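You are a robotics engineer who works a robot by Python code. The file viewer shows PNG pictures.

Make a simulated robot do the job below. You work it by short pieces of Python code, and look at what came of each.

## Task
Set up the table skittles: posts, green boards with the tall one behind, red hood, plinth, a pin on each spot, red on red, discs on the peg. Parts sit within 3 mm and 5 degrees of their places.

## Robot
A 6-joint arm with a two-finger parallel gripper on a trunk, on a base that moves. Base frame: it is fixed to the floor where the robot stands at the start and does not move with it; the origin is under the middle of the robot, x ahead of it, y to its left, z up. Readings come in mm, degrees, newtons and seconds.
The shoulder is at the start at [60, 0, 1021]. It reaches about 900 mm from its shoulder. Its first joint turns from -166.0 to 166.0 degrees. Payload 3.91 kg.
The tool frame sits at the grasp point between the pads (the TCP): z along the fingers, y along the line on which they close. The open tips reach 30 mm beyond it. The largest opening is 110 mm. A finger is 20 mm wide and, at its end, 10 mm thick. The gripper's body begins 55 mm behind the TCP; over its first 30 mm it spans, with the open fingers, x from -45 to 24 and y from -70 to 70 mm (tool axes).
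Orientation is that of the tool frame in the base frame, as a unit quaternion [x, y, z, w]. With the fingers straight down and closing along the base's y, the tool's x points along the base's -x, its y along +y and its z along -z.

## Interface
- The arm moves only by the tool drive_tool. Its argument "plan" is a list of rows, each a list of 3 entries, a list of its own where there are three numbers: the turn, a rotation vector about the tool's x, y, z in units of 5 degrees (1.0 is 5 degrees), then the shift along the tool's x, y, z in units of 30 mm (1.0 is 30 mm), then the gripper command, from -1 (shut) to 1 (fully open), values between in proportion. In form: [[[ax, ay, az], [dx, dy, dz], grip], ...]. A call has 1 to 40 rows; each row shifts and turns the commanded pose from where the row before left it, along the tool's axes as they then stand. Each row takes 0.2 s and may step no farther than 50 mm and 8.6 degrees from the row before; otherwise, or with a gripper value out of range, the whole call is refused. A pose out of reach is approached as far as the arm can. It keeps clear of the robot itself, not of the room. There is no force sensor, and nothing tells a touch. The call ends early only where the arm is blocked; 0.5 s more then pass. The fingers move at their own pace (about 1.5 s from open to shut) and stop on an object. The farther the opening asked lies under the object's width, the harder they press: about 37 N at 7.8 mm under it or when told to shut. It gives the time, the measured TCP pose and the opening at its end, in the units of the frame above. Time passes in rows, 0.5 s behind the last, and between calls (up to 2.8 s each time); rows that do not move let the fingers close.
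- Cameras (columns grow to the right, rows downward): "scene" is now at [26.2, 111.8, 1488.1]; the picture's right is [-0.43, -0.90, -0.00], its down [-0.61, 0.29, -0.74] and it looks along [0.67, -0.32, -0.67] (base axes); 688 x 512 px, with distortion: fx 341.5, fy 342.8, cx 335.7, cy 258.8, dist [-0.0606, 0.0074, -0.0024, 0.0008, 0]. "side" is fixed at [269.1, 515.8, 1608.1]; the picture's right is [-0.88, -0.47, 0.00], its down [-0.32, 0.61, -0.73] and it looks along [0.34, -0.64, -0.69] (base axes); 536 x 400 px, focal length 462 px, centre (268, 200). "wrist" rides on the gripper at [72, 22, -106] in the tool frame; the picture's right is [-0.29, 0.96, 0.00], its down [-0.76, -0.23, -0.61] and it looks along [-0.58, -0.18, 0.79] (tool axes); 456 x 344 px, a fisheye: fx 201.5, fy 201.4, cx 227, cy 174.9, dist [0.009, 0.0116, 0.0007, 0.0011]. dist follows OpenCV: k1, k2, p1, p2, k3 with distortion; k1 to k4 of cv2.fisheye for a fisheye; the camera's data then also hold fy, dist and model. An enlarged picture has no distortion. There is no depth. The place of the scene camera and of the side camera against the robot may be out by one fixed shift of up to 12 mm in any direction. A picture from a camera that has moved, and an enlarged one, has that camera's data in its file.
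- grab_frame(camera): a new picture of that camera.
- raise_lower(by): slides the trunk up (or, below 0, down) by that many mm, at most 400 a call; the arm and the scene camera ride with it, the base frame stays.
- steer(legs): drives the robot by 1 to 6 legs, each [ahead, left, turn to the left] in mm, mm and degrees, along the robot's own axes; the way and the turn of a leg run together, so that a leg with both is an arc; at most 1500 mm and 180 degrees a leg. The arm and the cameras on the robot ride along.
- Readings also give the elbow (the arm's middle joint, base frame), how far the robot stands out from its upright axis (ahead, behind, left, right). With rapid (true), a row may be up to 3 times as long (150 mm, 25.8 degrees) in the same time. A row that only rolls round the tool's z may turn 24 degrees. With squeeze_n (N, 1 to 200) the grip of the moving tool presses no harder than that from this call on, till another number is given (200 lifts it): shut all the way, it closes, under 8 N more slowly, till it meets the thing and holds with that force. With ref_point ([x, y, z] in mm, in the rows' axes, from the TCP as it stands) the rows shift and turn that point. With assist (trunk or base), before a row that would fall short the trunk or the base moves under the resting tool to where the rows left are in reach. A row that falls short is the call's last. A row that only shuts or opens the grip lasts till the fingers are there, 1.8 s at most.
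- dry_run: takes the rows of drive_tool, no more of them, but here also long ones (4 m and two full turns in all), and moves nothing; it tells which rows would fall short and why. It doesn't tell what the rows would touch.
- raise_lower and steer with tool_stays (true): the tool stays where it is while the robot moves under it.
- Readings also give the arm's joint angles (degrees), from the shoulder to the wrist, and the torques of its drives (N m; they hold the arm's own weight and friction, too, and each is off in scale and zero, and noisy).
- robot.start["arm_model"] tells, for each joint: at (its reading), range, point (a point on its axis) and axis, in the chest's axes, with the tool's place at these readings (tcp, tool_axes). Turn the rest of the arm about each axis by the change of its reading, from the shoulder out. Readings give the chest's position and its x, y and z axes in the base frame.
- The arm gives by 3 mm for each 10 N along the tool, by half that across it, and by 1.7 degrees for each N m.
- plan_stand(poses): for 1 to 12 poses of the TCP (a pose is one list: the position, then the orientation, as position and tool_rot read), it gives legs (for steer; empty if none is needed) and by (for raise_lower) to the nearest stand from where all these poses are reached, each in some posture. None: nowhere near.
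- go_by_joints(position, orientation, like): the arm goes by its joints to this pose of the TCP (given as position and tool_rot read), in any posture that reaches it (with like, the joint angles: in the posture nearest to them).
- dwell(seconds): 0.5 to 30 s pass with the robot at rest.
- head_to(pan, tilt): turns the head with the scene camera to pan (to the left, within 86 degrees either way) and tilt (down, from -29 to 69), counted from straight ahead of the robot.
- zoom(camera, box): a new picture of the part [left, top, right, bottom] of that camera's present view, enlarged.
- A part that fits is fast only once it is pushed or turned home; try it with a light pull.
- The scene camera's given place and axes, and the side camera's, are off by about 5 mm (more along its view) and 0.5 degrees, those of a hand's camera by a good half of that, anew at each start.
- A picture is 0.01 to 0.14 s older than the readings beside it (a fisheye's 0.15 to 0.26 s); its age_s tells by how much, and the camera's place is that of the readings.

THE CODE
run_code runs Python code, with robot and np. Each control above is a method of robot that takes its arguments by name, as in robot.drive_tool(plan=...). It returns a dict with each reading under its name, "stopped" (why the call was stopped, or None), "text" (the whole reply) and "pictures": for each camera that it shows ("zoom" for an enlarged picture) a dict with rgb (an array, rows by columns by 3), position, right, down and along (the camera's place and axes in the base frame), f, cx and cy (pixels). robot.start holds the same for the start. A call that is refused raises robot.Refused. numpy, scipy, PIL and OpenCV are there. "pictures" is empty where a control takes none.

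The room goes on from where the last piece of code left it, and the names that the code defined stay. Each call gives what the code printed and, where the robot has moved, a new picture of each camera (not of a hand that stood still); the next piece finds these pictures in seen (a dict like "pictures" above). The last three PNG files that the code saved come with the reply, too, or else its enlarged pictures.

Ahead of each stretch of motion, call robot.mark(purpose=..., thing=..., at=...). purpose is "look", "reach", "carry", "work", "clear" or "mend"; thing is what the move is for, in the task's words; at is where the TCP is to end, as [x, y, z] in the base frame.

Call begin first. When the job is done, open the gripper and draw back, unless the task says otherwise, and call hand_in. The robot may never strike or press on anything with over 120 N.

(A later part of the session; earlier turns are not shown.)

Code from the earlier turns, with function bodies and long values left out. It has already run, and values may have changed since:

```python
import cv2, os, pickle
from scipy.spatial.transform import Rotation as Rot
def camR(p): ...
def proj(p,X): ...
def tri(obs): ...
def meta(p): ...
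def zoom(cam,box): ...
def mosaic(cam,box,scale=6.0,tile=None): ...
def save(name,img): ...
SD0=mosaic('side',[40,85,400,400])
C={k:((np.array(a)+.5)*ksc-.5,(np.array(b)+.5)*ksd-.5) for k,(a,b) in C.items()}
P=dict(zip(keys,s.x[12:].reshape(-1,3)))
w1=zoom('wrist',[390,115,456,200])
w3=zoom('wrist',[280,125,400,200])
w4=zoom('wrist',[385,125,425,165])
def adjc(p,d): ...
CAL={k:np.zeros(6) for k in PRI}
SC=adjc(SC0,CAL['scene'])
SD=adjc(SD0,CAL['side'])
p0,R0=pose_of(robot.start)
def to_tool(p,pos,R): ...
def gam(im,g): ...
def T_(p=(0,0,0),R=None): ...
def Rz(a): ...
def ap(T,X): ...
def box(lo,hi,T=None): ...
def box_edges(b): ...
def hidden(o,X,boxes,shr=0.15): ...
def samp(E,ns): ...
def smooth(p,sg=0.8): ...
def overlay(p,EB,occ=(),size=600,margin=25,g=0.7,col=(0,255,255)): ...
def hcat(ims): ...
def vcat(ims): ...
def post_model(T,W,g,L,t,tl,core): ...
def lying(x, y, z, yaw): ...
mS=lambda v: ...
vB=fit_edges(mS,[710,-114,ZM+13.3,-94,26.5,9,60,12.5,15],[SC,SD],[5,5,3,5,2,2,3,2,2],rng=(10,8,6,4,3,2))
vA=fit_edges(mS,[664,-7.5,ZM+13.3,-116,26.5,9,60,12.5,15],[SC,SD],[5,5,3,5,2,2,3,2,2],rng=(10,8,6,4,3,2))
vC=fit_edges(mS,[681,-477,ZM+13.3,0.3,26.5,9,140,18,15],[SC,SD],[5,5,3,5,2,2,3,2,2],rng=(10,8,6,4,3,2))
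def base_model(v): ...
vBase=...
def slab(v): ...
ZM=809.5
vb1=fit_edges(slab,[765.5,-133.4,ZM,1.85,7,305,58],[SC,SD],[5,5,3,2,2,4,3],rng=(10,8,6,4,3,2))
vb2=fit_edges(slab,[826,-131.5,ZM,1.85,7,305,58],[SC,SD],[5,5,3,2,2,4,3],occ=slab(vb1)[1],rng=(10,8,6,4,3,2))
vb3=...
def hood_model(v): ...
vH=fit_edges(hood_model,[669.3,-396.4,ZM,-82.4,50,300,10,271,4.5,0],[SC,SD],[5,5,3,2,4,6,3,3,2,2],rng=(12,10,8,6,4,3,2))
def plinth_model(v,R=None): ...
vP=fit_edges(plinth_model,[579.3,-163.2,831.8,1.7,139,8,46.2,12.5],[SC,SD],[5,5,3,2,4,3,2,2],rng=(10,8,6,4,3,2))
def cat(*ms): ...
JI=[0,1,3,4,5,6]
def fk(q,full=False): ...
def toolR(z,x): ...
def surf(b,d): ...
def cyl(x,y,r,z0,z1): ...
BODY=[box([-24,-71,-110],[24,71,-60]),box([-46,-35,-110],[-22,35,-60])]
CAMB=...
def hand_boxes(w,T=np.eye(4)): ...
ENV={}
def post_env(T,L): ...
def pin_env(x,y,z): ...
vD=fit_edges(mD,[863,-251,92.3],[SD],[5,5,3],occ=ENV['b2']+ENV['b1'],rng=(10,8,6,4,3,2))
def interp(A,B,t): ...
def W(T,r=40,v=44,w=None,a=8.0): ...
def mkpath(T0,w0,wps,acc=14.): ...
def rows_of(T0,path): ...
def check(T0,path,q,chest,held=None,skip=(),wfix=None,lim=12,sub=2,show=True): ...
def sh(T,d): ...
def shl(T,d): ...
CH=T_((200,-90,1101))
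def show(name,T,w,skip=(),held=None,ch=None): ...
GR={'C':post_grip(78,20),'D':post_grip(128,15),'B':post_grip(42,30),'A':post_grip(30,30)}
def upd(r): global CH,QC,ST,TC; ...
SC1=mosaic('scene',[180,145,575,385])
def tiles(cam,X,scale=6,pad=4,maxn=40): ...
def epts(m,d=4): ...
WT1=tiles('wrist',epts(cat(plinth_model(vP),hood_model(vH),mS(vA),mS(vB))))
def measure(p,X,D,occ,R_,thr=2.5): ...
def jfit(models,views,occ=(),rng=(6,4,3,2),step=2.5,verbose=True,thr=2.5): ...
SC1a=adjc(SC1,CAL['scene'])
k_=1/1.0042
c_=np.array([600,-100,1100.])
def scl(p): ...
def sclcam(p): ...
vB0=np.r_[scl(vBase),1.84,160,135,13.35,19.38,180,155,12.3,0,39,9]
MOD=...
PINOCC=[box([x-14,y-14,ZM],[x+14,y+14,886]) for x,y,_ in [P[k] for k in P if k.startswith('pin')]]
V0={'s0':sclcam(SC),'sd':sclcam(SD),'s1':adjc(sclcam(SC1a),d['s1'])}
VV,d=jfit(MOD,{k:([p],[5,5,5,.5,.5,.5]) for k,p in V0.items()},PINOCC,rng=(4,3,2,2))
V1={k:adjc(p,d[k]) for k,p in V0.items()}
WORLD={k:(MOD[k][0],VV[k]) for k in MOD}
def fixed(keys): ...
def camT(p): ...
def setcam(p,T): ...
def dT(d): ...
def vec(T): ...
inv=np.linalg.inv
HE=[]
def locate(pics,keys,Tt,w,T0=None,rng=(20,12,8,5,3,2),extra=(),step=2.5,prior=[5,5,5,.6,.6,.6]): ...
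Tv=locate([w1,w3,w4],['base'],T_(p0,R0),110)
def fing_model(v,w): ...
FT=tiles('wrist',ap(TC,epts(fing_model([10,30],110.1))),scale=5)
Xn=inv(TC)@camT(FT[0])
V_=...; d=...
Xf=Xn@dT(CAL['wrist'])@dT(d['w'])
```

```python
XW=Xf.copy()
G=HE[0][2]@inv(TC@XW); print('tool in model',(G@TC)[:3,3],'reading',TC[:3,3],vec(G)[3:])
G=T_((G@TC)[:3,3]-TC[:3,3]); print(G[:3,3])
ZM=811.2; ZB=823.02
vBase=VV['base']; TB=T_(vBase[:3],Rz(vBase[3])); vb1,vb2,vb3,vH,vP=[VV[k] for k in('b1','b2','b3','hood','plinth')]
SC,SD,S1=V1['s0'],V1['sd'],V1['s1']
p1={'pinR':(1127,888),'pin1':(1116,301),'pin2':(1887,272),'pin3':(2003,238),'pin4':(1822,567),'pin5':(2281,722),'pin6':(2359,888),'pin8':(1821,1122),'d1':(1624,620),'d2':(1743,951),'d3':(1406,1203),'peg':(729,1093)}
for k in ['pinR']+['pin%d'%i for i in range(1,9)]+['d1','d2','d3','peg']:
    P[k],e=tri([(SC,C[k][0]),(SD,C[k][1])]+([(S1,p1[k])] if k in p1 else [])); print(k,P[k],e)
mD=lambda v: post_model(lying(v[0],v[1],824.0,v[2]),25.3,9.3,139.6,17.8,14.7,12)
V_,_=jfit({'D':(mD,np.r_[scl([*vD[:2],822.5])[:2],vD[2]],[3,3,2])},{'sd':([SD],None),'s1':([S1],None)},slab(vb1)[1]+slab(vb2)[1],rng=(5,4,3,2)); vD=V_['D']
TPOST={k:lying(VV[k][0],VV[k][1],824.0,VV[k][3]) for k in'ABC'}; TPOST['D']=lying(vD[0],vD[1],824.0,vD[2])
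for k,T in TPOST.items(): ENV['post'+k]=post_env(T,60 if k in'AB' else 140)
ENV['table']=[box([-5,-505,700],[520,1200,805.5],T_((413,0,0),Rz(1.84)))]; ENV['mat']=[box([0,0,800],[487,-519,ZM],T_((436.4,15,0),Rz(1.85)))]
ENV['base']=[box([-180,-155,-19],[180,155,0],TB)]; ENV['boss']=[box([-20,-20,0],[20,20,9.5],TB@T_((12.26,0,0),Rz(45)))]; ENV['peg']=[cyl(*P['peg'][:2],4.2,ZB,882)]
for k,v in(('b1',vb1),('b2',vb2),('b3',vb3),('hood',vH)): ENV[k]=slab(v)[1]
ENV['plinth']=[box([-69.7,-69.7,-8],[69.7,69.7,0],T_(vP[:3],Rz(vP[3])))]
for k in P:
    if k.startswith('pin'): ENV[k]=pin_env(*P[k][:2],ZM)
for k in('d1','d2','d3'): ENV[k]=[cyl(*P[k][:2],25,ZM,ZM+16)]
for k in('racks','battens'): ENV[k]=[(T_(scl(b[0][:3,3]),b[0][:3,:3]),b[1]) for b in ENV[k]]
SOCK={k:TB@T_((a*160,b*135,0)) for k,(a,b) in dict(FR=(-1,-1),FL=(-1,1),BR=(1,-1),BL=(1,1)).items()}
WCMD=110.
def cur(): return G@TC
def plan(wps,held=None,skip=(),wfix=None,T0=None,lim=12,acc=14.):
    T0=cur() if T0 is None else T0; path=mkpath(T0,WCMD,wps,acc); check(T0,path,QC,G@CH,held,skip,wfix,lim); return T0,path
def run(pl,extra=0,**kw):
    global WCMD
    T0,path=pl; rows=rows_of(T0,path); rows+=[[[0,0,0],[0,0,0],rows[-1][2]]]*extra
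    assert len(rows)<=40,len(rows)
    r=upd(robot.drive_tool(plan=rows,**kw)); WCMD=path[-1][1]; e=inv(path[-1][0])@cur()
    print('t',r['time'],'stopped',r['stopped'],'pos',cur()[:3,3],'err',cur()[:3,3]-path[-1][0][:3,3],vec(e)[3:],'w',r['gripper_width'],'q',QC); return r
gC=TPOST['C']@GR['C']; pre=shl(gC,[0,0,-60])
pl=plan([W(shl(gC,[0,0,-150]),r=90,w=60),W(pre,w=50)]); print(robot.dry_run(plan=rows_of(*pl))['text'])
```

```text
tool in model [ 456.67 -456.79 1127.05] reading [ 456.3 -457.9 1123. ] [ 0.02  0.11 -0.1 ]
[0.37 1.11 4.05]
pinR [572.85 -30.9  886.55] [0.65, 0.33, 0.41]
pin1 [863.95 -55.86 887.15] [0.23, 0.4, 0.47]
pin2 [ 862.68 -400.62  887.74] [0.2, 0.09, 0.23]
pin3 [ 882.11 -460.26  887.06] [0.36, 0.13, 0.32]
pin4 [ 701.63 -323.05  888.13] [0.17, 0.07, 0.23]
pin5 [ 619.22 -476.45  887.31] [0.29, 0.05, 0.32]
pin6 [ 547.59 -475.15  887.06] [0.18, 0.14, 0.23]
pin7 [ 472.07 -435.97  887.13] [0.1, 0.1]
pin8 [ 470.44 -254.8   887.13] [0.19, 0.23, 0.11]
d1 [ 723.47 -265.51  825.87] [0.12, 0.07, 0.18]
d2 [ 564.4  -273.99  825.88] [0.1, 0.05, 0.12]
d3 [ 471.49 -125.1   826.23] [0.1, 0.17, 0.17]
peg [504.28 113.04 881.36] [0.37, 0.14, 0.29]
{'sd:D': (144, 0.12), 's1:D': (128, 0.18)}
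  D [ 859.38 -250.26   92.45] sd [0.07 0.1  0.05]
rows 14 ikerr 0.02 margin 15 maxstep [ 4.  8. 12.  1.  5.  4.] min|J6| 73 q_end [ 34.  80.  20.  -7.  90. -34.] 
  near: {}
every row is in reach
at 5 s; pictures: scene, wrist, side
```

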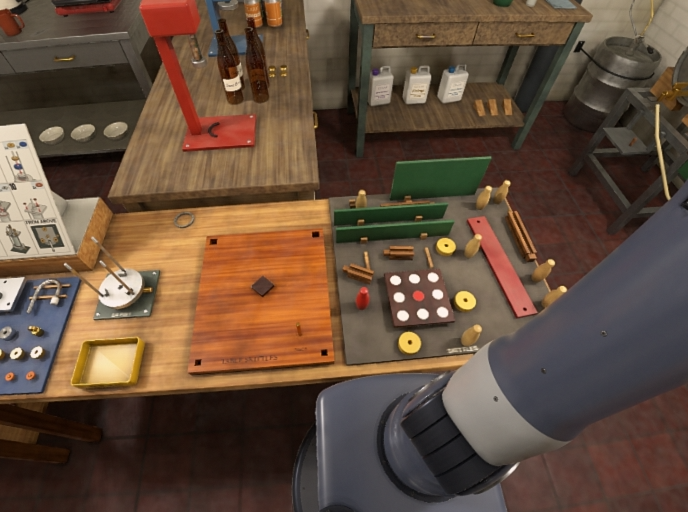

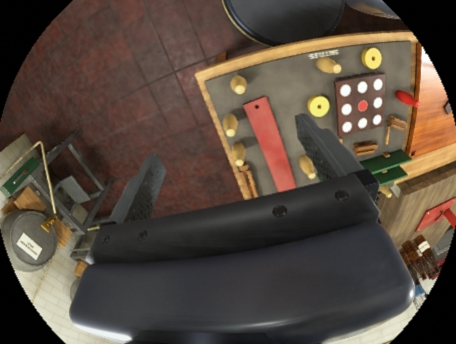

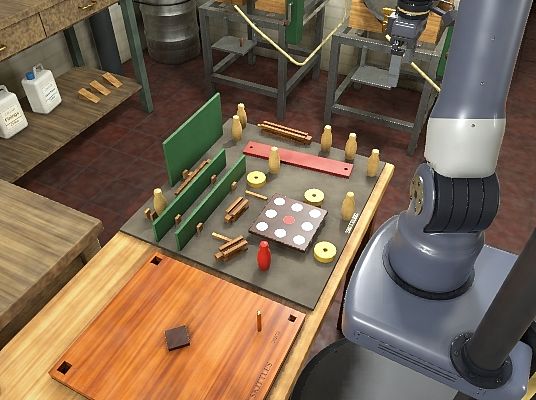

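```python
def mark(purpose,thing,T): robot.mark(purpose=purpose,thing=thing,at=[round(float(x),1) for x in (inv(G)@T)[:3,3]])
mark('reach','long post',gC)
pl=plan([W(shl(gC,[0,0,-130]),r=150,w=55),W(pre,w=46)]); r=run(pl)
print(vec(inv(Xn)@inv(TC)@camT(r['pictures']['wrist'])))
WT=tiles('wrist',epts(cat(mS(VV['C']),hood_model(vH),plinth_model(vP))))
Tv=locate(WT,['hood','C','plinth'],cur(),46,T0=cur()@XW); HE.append((camT(WT[0]),TC.copy(),Tv))
print('tool by camera - by reading',(Tv@inv(XW))[:3,3]-cur()[:3,3],vec(inv(cur())@Tv@inv(XW))[3:])
save('a.png',vcat([hcat([gam(p['rgb'],.7) for p in WT[i:i+4]]) for i in range(0,len(WT),4)]))
```

```text
rows 13 ikerr 0.02 margin 17 maxstep [ 4.  9. 12.  1.  5.  4.] min|J6| 72 q_end [ 34.  80.  20.  -7.  90. -34.] 
  near: {}
t 8.4 stopped None pos [ 783.87 -474.69  905.55] err [-2.05  1.6   1.33] [-0.19  0.17  0.  ] w 46.1 q [ 33.7  79.6  21.4  -6.7  89.2 -33.7]
Traceback (most recent call last):
  File "code26", line 5, in <module>
    print(vec(inv(Xn)@inv(TC)@camT(r['pictures']['wrist'])))
                                   ~~~~~~~~~~~~~^^^^^^^^^
KeyError: 'wrist'
at 8 s; pictures: scene, wrist, side
```

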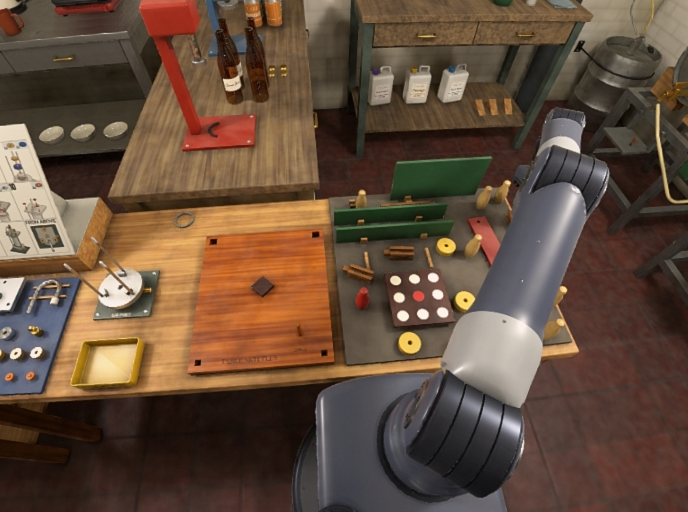

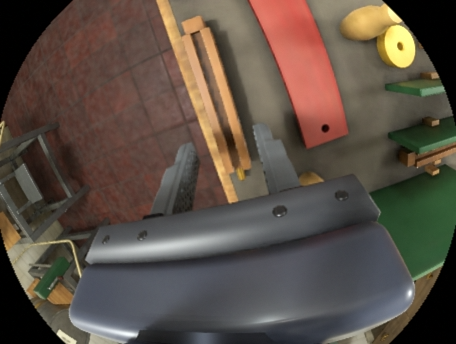

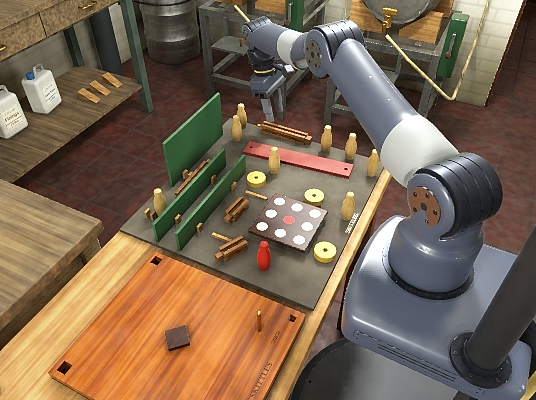

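```python
print(r['text']); print(vec(inv(Xn)@inv(TC)@camT(seen['wrist'])))
WT=tiles('wrist',epts(cat(mS(VV['C']),hood_model(vH),slab(vb1),slab(vb2),mD(vD))))
print(vec(inv(camT(seen['wrist']))@camT(WT[0])))
WORLD['D']=(mD,vD)
Tv=locate(WT,['hood','C','b1','b2'],cur(),46,T0=cur()@XW); HE.append((camT(WT[0]),TC.copy(),Tv))
print('tool by camera - by reading',(Tv@inv(XW))[:3,3]-cur()[:3,3],vec(inv(cur())@Tv@inv(XW))[3:])
for h in HE: print(vec(inv(h[0])@h[2]), (h[2]@inv(XW))[:3,3]-(h[0]@inv(Xn))[:3,3])
save('a.png',vcat([hcat([gam(p['rgb'],.7) for p in WT[i:i+4]]) for i in range(0,len(WT),4)]))
g=zoom('side',[235,45,325,125]); save('b.png',cv2.resize(gam(g['rgb'],.6),None,fx=2,fy=2))
```

```text
time: 8.4
position: [783.5, -475.8, 901.5]
tool_rot: [-0.006, 0.994, 0.001, -0.106]
gripper_width: 46.1
joint angles: [33.7, 79.6, 0.0, 21.4, -6.7, 89.2, -33.7]
joint torques: [0.23, -21.92, -0.47, -5.48, -0.28, 0.04, 0.03]
elbow: [554.3, -294.1, 1196.5]
joints allow a turn about the tool's z of: [200.0, -130.0]
trunk travel left (down, up): [-541.0, 49.0]
robot x, y, heading: [205.2, -99.7, 0.2]
stands out: [684.0, 296.0, 296.0, 432.0]
chest position: [204.4, -99.7, 1101.1]
chest axes: [[1.0, -0.0001, -0.0011], [0.0001, 1.0, 0.0005], [0.0011, -0.0005, 1.0]]
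head pan, tilt: [-3.0, 55.9]
[-0.45 -0.55  1.44  0.04 -0.12  0.06]
[-0.  0. -0.  0.  0. -0.]
{'w:C': (1368, 0.67), 'w:hood': (1412, 0.26), 'w:b1': (419, 0.62), 'w:b2': (479, 0.16)}
  cam w [-0.06  0.64  2.31 -0.16 -0.2   0.16] sd [0.1  0.1  0.08 0.03 0.03 0.01]
tool by camera - by reading [ 1.69 -1.08 -1.61] [ 0.1  -0.14  0.25]
[ 1.78  0.84 -0.14 -0.43  0.05  0.11] [0.37 1.11 4.05]
[ 4.7  -1.76  3.57 -0.47  0.29  0.4 ] [ 1.63  4.35 -0.43]
[ 1.79  1.12  0.23 -0.74  0.04  0.14] [2.23 0.82 3.96]
at 8 s; pictures: a.png, b.png
```

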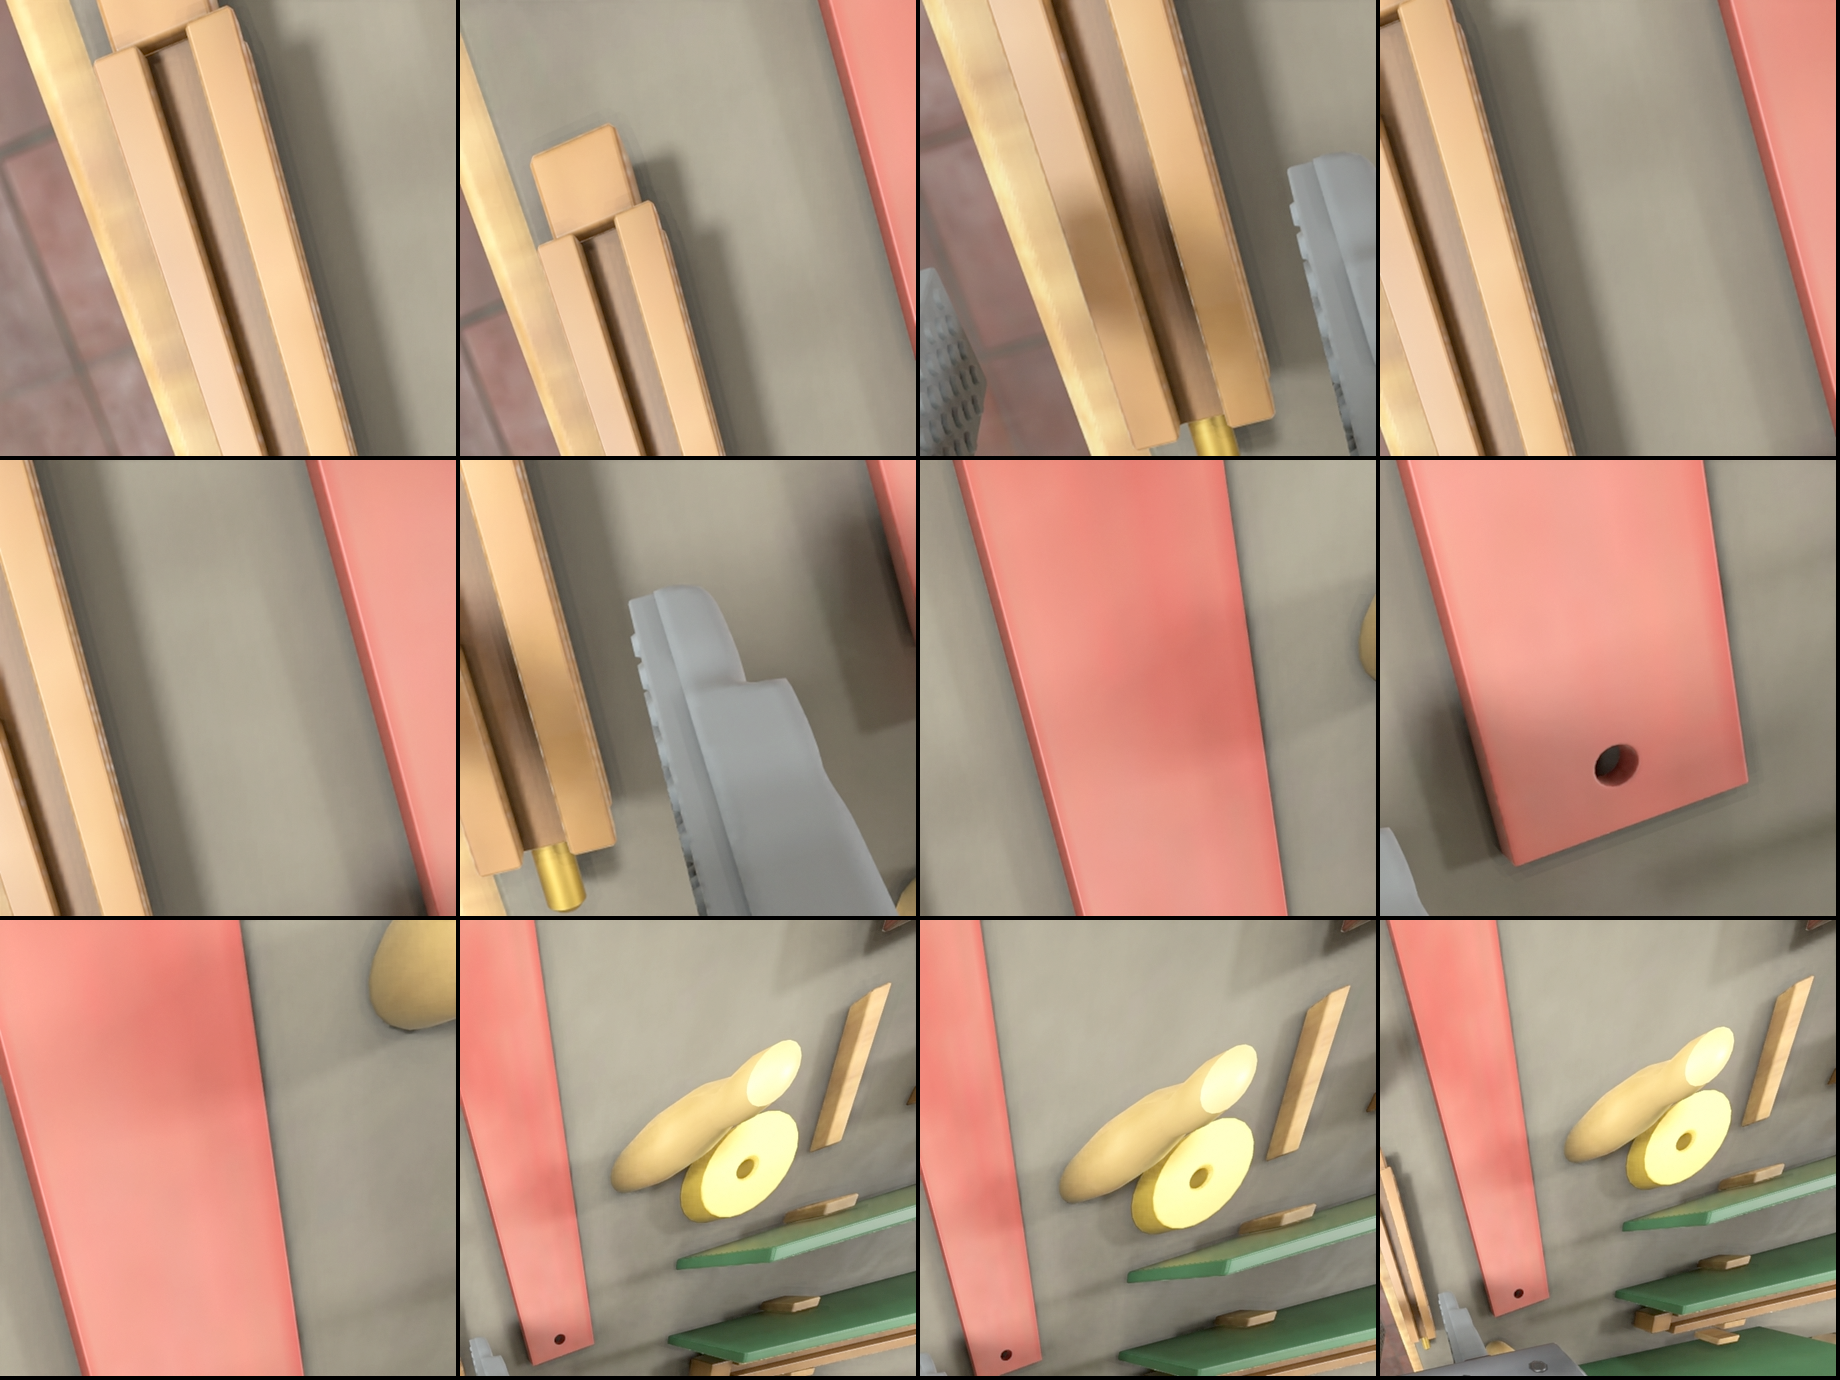

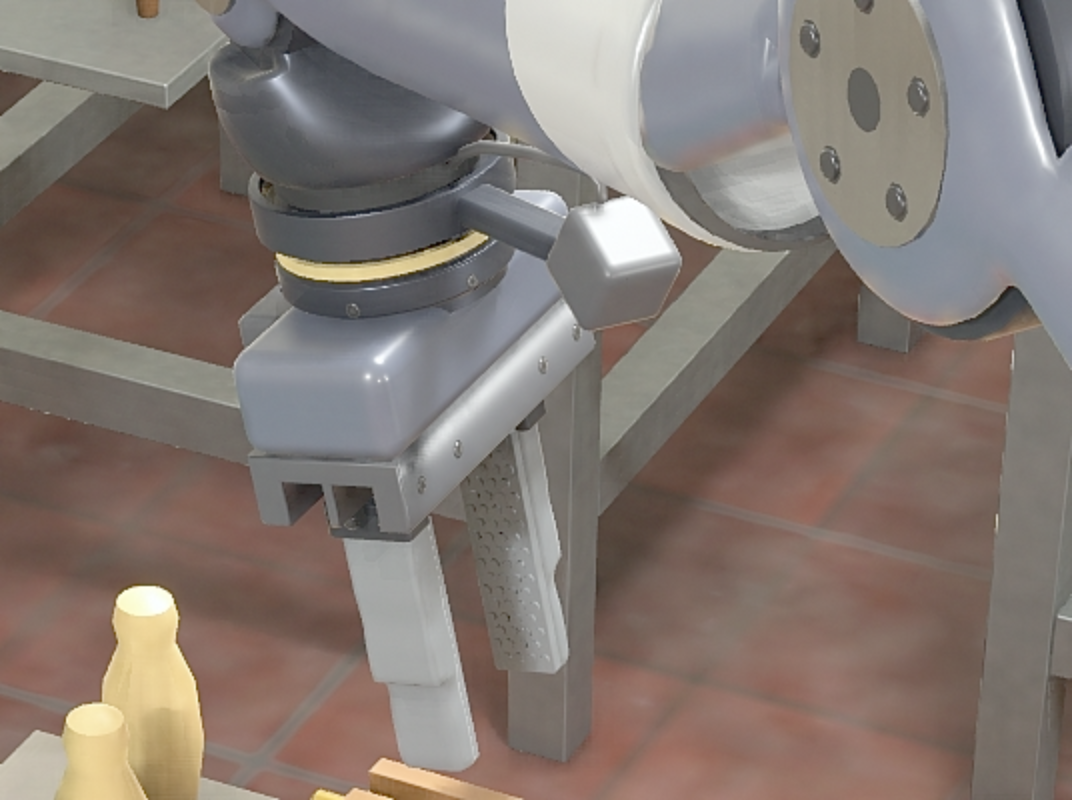

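```python
import inspect
_measure=measure
def jfit(models,views,occ=(),rng=(6,4,3,2),step=2.5,verbose=True,thr=2.5):
    V={k:np.array(m[1],float) for k,m in models.items()}; Dc={k:np.zeros(6) for k in views}; off={}; n=0
    for k in models: off['m',k]=n; n+=len(V[k])
    for k in views: off['c',k]=n; n+=6
    pri=np.concatenate([np.array(m[2],float) for m in models.values()]+[np.full(6,1e-6) if v[1] is None else np.array(v[1],float) for v in views.values()]); pri=np.maximum(pri,1e-6)
    x0=np.concatenate(list(V.values())+list(Dc.values())); x=x0.copy()
    ns={k:[max(2,int(np.linalg.norm(a-b)/step)) for a,b in m[0](V[k])[0]] for k,m in models.items()}
    for p in sum([list(v[0]) for v in views.values()],[]): smooth(p)
    def unpack():
        for k in models: V[k]=x[off['m',k]:off['m',k]+len(V[k])].copy()
        for k in views: Dc[k]=x[off['c',k]:off['c',k]+6].copy()
    for R_ in rng:
        EB={k:m[0](V[k]) for k,m in models.items()}; allB=sum([list(b[1]) for b in EB.values()],[])+list(occ); XD={k:samp(EB[k][0],ns[k]) for k in models}; M=[]
        for c,vw in views.items():
            for p in vw[0]:
                q=adjc(p,Dc[c])
                for k in models:
                    m=measure(q,*XD[k],allB+list(vw[2] if len(vw)>2 else []),R_*p.get('rs',1),thr)
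                    if m is not None and 'sel' in p:
                        ok=p['sel'](k,XD[k][0][m[0]]); m=tuple(a[ok] for a in m) if ok.any() else None
                    if m is not None: M.append((c,p,k,m))
        for it in range(4):
            X={k:samp(m[0](V[k])[0],ns[k])[0] for k,m in models.items()}; dX={}
            for k,m in models.items():
                dX[k]=[None if pri[off['m',k]+j]<2e-6 else (samp(m[0](V[k]+1e-3*np.eye(len(V[k]))[j])[0],ns[k])[0]-X[k]) for j in range(len(V[k]))]
            Hs=np.diag(1/pri**2); g=(x-x0)/pri**2; rs={}
            for c,p,k,(i,uv,nn,w) in M:
                q=adjc(p,Dc[c]); f=lambda q,Y:((proj(q,Y)-uv)*nn).sum(1); r=f(q,X[k][i]); cols=[];ix=[]
                for j,d in enumerate(dX[k]):
                    if d is not None: cols.append((f(q,X[k][i]+d[i])-r)/1e-3); ix.append(off['m',k]+j)
                if views[c][1] is not None:
                    for j in range(6): cols.append((f(adjc(p,Dc[c]+1e-3*np.eye(6)[j]),X[k][i])-r)/1e-3); ix.append(off['c',c]+j)
                rs.setdefault((c,k),[]).append(r)
                if not ix: continue
                J=np.array(cols).T; fs=max(0.7,R_/4)*p.get('rs',1); ww=w*w/(1+(r/fs)**2)*p.get('w',1)**2
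                Hs[np.ix_(ix,ix)]+=J.T@(J*ww[:,None]); g[ix]+=J.T@(r*ww)
            x-=np.linalg.solve(Hs,g); unpack()
    sdv=np.sqrt(np.diag(np.linalg.inv(Hs)))
    if verbose:
        print({c+':'+k:(len(np.concatenate(r)),round(float(np.median(np.abs(np.concatenate(r)))),2)) for (c,k),r in rs.items()})
        for k in models:
            if np.max(models[k][2])>0: print(' ',k,V[k],'sd',sdv[off['m',k]:off['m',k]+len(V[k])])
        for k in views:
            if views[k][1] is not None: print('  cam',k,Dc[k],'sd',sdv[off['c',k]:off['c',k]+6])
    return V,Dc
FT2=tiles('wrist',ap(TC,epts(fing_model([10,30],46.1))),scale=5)
def fm2(v): 
    a=fing_model(v[:2],110+2*v[2])[0]; b=fing_model(v[:2],46+2*v[2])[0]; return a+b[:1]+b[3:4]+b[1:3],[]
pa=[dict(setcam(p,XW),sel=lambda k,X:np.abs(X[:,1])>40) for p in FT]; pb=[dict(setcam(p,XW),sel=lambda k,X:np.abs(X[:,1])<40) for p in FT2]
V_,d=jfit({'f':(fm2,[9.7,30,0.3],[.5,.01,1])},{'w':(pa+pb,[3,3,3,.3,.3,.3],BODY)},rng=(12,8,6,4,3),step=1,thr=1)
X2=XW@dT(d['w']); print(X2[:3,3],vec(inv(Xn)@X2))
save('a.png',hcat([overlay(setcam(p,X2),fm2(V_['f']),size=600,margin=60) for p in FT2]))
Tt=Tv@inv(X2)
save('b.png',overlay(setcam(g,camT(SD)),([e for b in hand_boxes(46,Tt) for e in box_edges(b)],hand_boxes(46,Tt)),size=1000))
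```

```text
{'w:f': (485, 0.29)}
  f [ 9.78 30.    0.68] sd [0.02 0.01 0.03]
  cam w [ 1.48  0.63 -2.16 -0.09 -0.43  0.61] sd [0.07 0.17 0.13 0.06 0.03 0.03]
[  71.5    24.09 -105.46] [ 1.93 -1.3   0.88 -0.63 -0.31  0.64]
at 8 s; pictures: a.png, b.png
```

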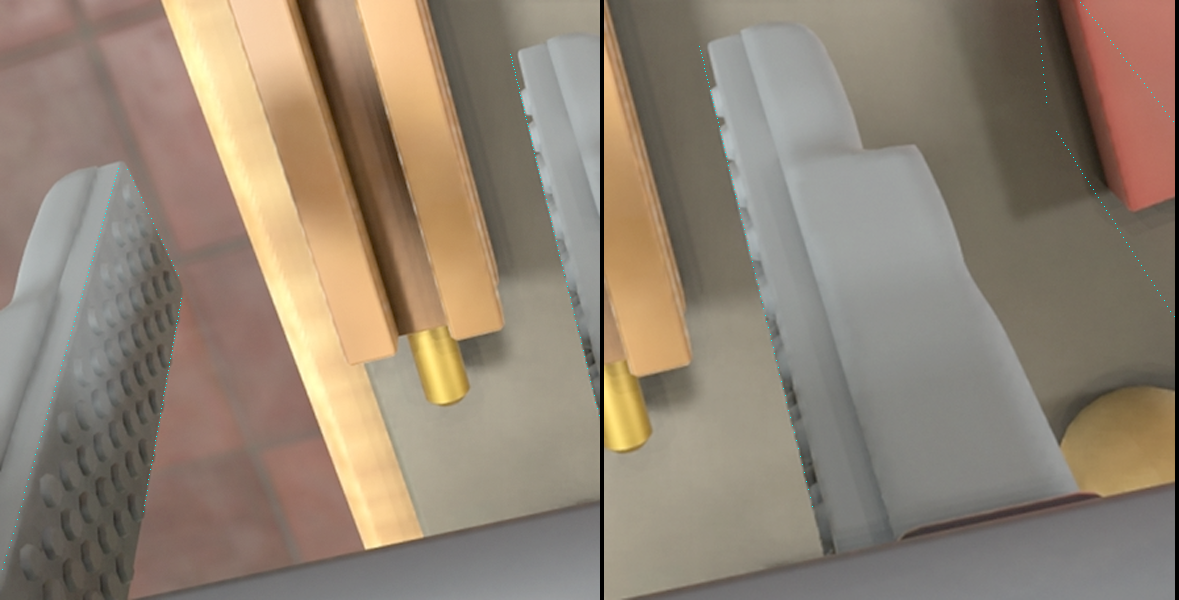

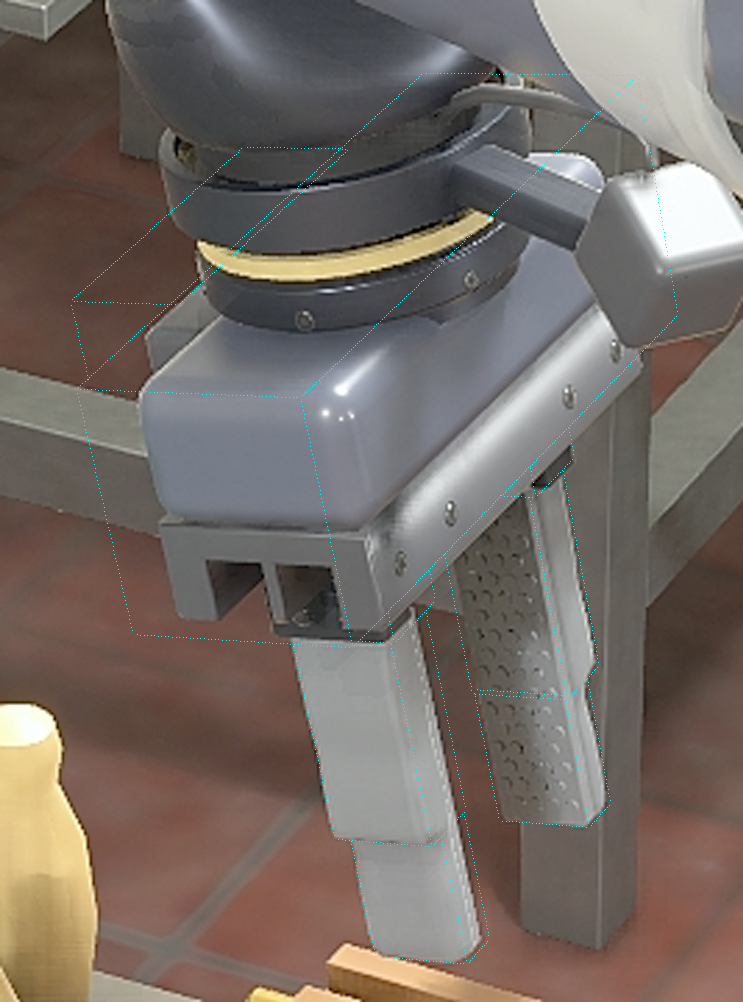

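```python
BODY[:]=[box([-24,-57,-112],[24,57,-61]),box([-46,-30,-112],[-22,30,-64])]
CAMB[:]=[box([-17,-17,-32],[17,17,2],CAMB[0][0]@inv(T_((0,0,-13)))),box([30,0,-150],[85,35,-125])]
_bp=np.vstack([surf(b,7) for b in BODY]); _cp=np.vstack([surf(b,8) for b in CAMB])
print('tool by XW',(Tv@inv(XW))[:3,3],'by X2',Tt[:3,3],vec(inv(pre)@Tt),vec(inv(pre)@Tv@inv(XW)))
XW=interp(XW,X2,0.6)
TV=pre.copy(); TV[:3,3]=(Tv@inv(XW))[:3,3]
G=T_((1.3,0.3,2.0))
def cur(): return TV.copy()
RUNS=[]
def run(pl,extra=0,**kw):
    global WCMD,TV
    T0,path=pl; rows=rows_of(T0,path); rows+=[[[0,0,0],[0,0,0],rows[-1][2]]]*extra
    assert len(rows)<=40,len(rows)
    r=upd(robot.drive_tool(plan=rows,**kw)); WCMD=path[-1][1]; TV=path[-1][0].copy(); Tr=G@TC; RUNS.append((TV.copy(),TC.copy()))
    print('t',r['time'],'stopped',r['stopped'],'pos',TV[:3,3],'read-plan',Tr[:3,3]-TV[:3,3],np.degrees(Rot.from_matrix(Tr[:3,:3]@TV[:3,:3].T).as_rotvec()),'w',r['gripper_width'],'q',QC,'tq',np.array(r['joint torques'])[JI])
    if r['stopped']: print(r['text']); raise RuntimeError('stopped')
    return r
def withgrip(pl,w): return pl[0],pl[1]+[(pl[1][-1][0],w)]
pl=plan([W(gC,v=25,w=40)],skip=['postC']); r=run(withgrip(pl,0))
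```

```text
tool by XW [ 785.55 -475.77  903.93] by X2 [ 785.59 -476.5   901.67] [-0.21 -0.2   2.56 -0.08  0.13 -0.49] [ 0.29  0.52  0.35 -0.09  0.04  0.25]
rows 5 ikerr 0.05 margin 19 maxstep [0. 1. 1. 0. 2. 0.] min|J6| 82 q_end [ 34.  83.  25.  -7.  82. -34.] 
  near: {('fing', 'mat'): (2.8, 4), ('fing', 'table'): (8.5, 4)}
t 11.0 stopped None pos [ 773.44 -476.44  845.53] read-plan [0.56 0.74 0.57] [-0.05  0.06 -0.13] w 25.2 q [ 34.3  82.3  25.9  -7.   81.7 -33.4] tq [  0.66 -19.99  -4.91  -0.33  -0.04  -0.04]
at 11 s; pictures: scene, wrist, side
```

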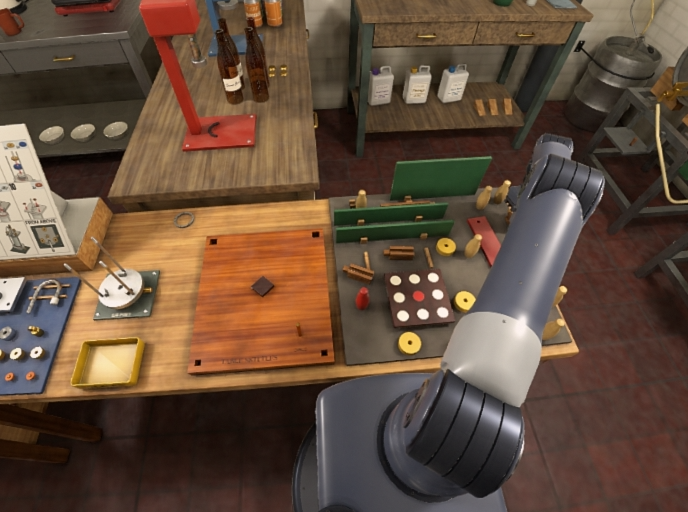

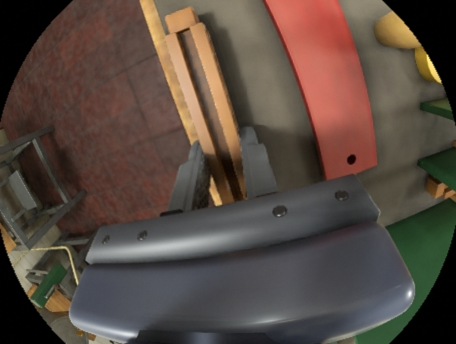

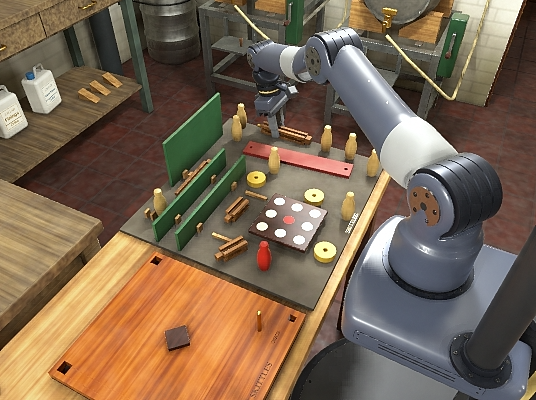

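```python
def held_pts(Tp_in_tool,boxes): return ap(Tp_in_tool,np.vstack([surf(b,4) for b in boxes]))
HC=inv(GR['C']); hp=held_pts(HC,post_env(np.eye(4),140)); ENV.pop('postC',None)
dest=SOCK['BL']@T_(R=Rz(90))@GR['C']; T0=cur(); preI=sh(dest,[0,0,27])
m1=sh(interp(T0,dest,0.0),[-10,5,130]); m2=interp(T0,dest,1.0); m2[:3,3]=dest[:3,3]+[0,0,110]
pl=plan([W(m1,r=100),W(m2,r=70,v=48),W(preI,v=30)],held=hp,wfix=26); print(robot.dry_run(plan=rows_of(*pl))['text'])
```

```text
rows 24 ikerr 0.01 margin 24 maxstep [4. 7. 9. 7. 4. 7.] min|J6| 58 q_end [ -23.   73.   62.   96.   66. -133.] 
  near: {('fing', 'table'): (11.8, 0), ('fing', 'mat'): (6.1, 0), ('held', 'table'): (8.8, 0), ('held', 'mat'): (3.1, 0)}
every row is in reach
at 11 s; pictures: scene, wrist, side
```

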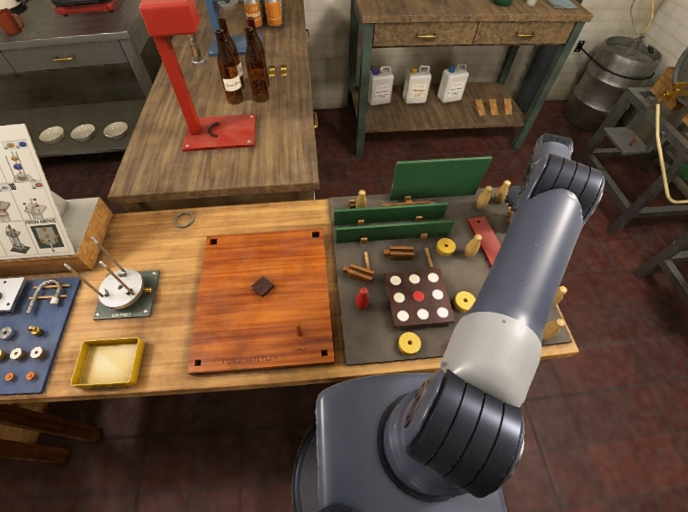

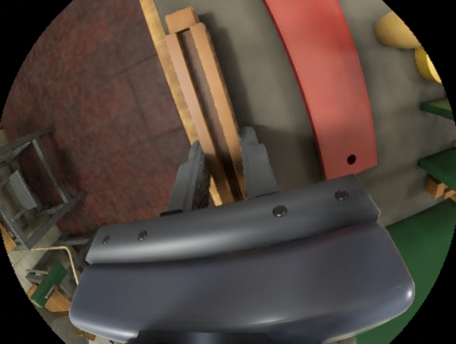

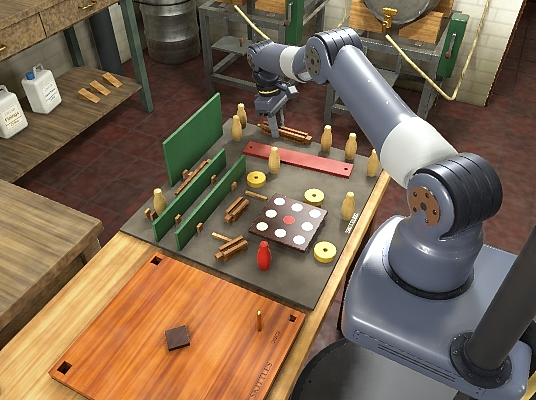

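```python
def posed(fn,T0): return lambda v: fn(T0@dT(v))
longm=lambda T: post_model(T,25.3,9.25,139.6,17.75,14.6,12); shortm=lambda T: post_model(T,25.35,9.35,59.4,11.9,14.8,12)
def inhand(fn,H0,w,rng=(14,10,6,4,3),prior=[2,2,2,1,1,1],scale=5,pics=None):
    pics=tiles('wrist',ap(G@TC,epts(fn(H0))),scale=scale) if pics is None else pics
    ps=[setcam(p,XW) for p in pics]
    V_,_=jfit({'h':(posed(fn,H0),np.zeros(6),prior)},{'w':(ps,None)},hand_boxes(w-1),rng=rng,step=1.5)
    H=H0@dT(V_['h']); return H,ps
HC,ps=inhand(longm,inv(GR['C']),26); print(vec(GR['C']@HC),HC[:3,3],HC[:3,:3])
save('a.png',hcat([overlay(p,longm(HC),hand_boxes(25),size=500) for p in ps]))
dest=SOCK['BL']@T_(R=Rz(90))@inv(HC); preI=sh(dest,[0,0,25]); m2=sh(dest,[0,0,110])
mark('carry','long post',dest)
pl=plan([W(m1,r=100),W(m2,r=70,v=48),W(preI,v=30)],held=hp,wfix=26); r=run(pl)
```

```text
{'w:h': (1086, 0.72)}
  h [ 1.13  0.64  0.29  0.26 -0.34  0.76] sd [0.14 0.03 0.06 0.03 0.13 0.05]
[ 1.13  0.64  0.29  0.26 -0.34  0.76] [85.56  0.64 41.35] [[-0.21 -0.   -0.98]
 [ 0.01  1.   -0.  ]
 [ 0.98 -0.01 -0.21]]
rows 24 ikerr 0.01 margin 24 maxstep [4. 7. 9. 7. 5. 7.] min|J6| 57 q_end [ -23.   72.   62.   97.   66. -134.] 
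  near: {('fing', 'table'): (11.8, 0), ('fing', 'mat'): (6.1, 0), ('held', 'table'): (8.8, 0), ('held', 'mat'): (3.1, 0), ('held', 'base'): (9.6, 23)}
t 16.9 stopped None pos [772.44 320.   940.44] read-plan [-0.14 -0.9   0.96] [-0.12  0.44 -0.01] w 25.2 q [ -23.1   71.9   62.7   96.6   65.7 -133.5] tq [ -0.22 -19.54  -4.     1.25   0.43  -0.12]
at 17 s; pictures: scene, wrist, side
```

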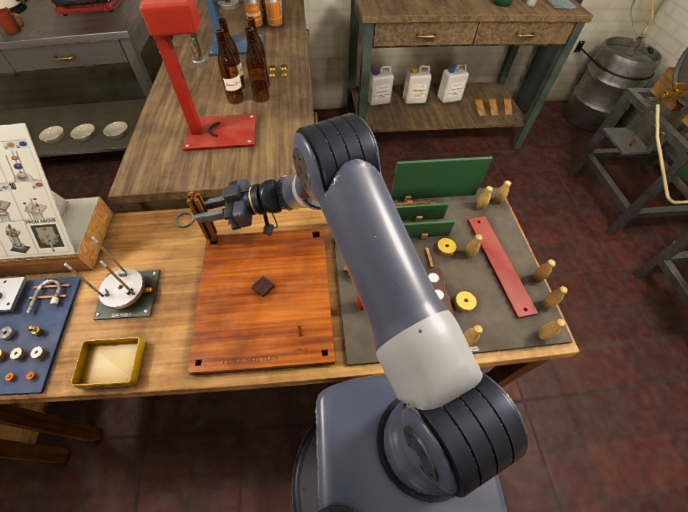

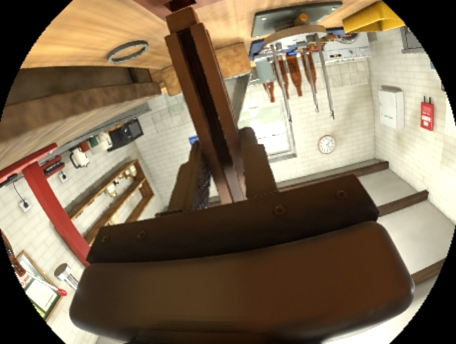

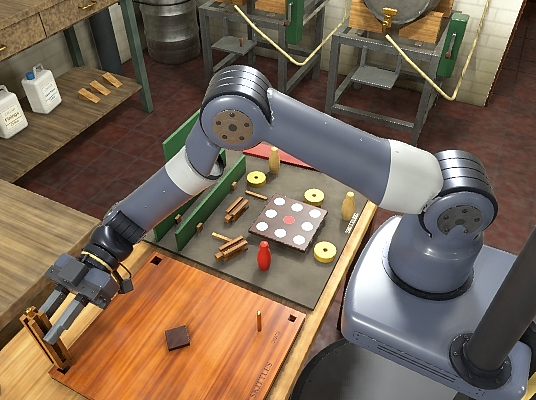

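```python
CAL['side']=vec(inv(camT(SD0))@camT(SD)); CAL['scene']=vec(inv(camT(SC1))@camT(S1)); CAL['wrist']=vec(inv(Xn)@XW)
TS=camT(S1)
def arm_occ():
    _,ps,_,_=fk(QC,True); ps=ap(G@CH,ps); B=[]
    for a,b,r in((ps[1],ps[2],75),(ps[3],ps[4],60),(ps[2],ps[3],75),(ps[4],ap(TV,[0,0,-110]),45)):
        d=b-a; L=np.linalg.norm(d); B.append(box([-r,-r,-r*.6],[r,r,L+r*.3],T_(a,toolR(d,[0.3,0.5,0.1]))))
    return B+[(TV@b[0],b[1]) for b in CAMB]
def scene_pics(X=None,keys=('base',),w=26,extra=()):
    """scene tiles, re-registered on the fixed parts"""
    global TS
    Xr=epts(cat(*[WORLD[k][0](WORLD[k][1]) for k in keys]),8); ps=tiles('scene',Xr if X is None else np.vstack([Xr,X]),scale=5.5)
    _,d=jfit(fixed(keys),{'s':([setcam(p,TS) for p in ps],[1,1,1,.1,.1,.1])},hand_boxes(w,TV)+arm_occ()+list(extra),rng=(6,4,3,2),verbose=False)
    TS=TS@dT(d['s']); print('scene shift',d['s'])
    return [setcam(p,TS) for p in ps]
def side_pics(X): return [setcam(p,camT(SD)) for p in tiles('side',X)]
def look(fn,T0,w=26,rng=(10,7,5,3,2),prior=[3,3,3,1.5,1.5,1.5],cams=('scene','side'),occ=(),keys=('base',),show=True,size=600,step=1.5):
    X=epts(fn(T0)); vs={}
    if 'scene' in cams: vs['scene']=(scene_pics(X,keys,w,fn(T0)[1]+list(occ)),None)
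    if 'side' in cams: vs['side']=(side_pics(X),None)
    oc=hand_boxes(w,TV)+arm_occ()+list(occ)
    V_,_=jfit({'o':(posed(fn,T0),np.zeros(6),prior)},vs,oc,rng=rng,step=step)
    T=T0@dT(V_['o'])
    if show:
        ims=[]
        for c,(ps,_) in vs.items():
            if not ps: continue
            def cnt(p): uv=proj(p,X); return ((uv>0)&(uv<np.array(p['rgb'].shape[1::-1]))).all(1).sum()
            ps=sorted(ps,key=cnt,reverse=True)
            ims+=[overlay(p,fn(T),oc,size=size) for p in ps[:2] if cnt(p)>0.25*len(X) or p is ps[0]]
        save('look.png',hcat(ims))
    return T
Tp=look(longm,TV@HC); S=SOCK['BL']@T_(R=Rz(90))
print('post vs socket',vec(inv(S)@Tp),'tenon tip',ap(inv(S)@Tp,[0,0,-14.6]))
H2,ps=inhand(longm,HC,26); print('slip',vec(inv(HC)@H2))
```

```text
scene shift [-1.99 -0.88  0.92 -0.04  0.05 -0.05]
{'scene:o': (1544, 0.37), 'side:o': (1518, 0.34)}
  o [-2.16 -1.78 -0.37 -0.03  0.38 -0.28] sd [0.01 0.03 0.04 0.02 0.01 0.04]
post vs socket [-2.16 -1.78 24.63 -0.03  0.38 -0.28] tenon tip [-2.26 -1.79 10.03]
{'w:h': (1027, 0.62)}
  h [-4.05  0.11  2.18 -0.06 -0.8  -4.88] sd [0.14 0.02 0.05 0.02 0.15 0.05]
slip [-4.05  0.11  2.18 -0.06 -0.8  -4.88]
at 17 s; pictures: look.png
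```

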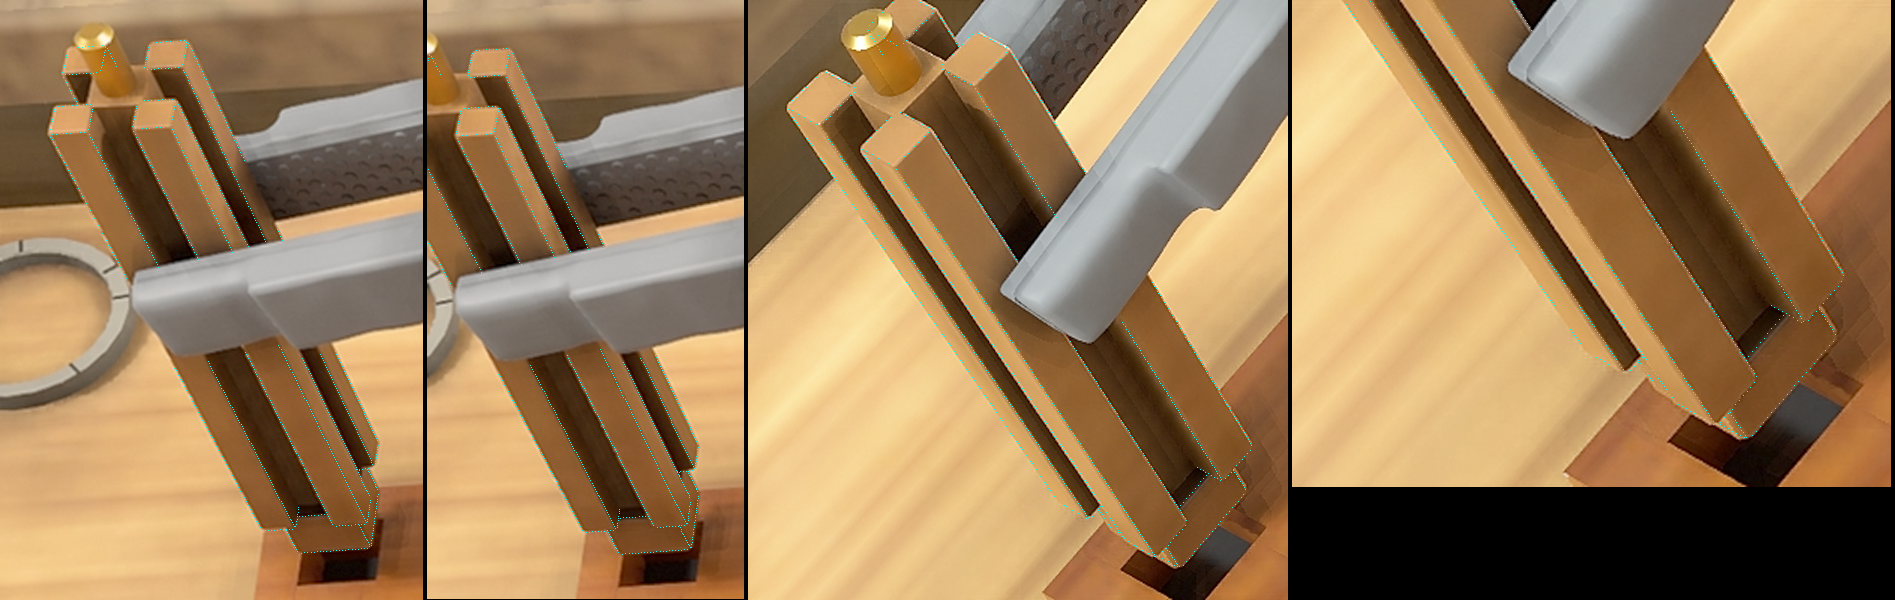

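```python
HC=inv(TV)@Tp
tg=S@T_((0,0,17.5))@inv(HC)
r=run(plan([W(tg,v=10)],held=hp,wfix=26,lim=0))
Tp=look(longm,TV@HC,rng=(5,4,3,2)); print('post vs socket',vec(inv(S)@Tp),'tenon tip',ap(inv(S)@Tp,[0,0,-14.6]))
```

```text
rows 2 ikerr 0.01 margin 37 maxstep [0. 1. 0. 0. 0. 1.] min|J6| 66 q_end [ -23.   73.   62.   97.   66. -135.] 
  near: {}
t 17.5 stopped None pos [770.75 321.47 933.17] read-plan [-0.45 -0.27  1.63] [-0.16 -0.07 -0.36] w 25.2 q [ -23.4   72.8   62.6   97.5   65.8 -135. ] tq [ -0.23 -20.14  -4.24   1.2    0.51   0.04]
scene shift [-0.36 -0.14 -0.13 -0.01  0.02 -0.01]
{'scene:o': (1532, 0.36), 'side:o': (1560, 0.36)}
  o [ 0.59 -0.86  0.97 -0.52 -0.   -0.3 ] sd [0.01 0.03 0.04 0.02 0.01 0.04]
post vs socket [ 0.59 -0.86 18.47 -0.52 -0.   -0.3 ] tenon tip [ 0.6  -1.    3.88]
at 18 s; pictures: scene, wrist, side, look.png
```

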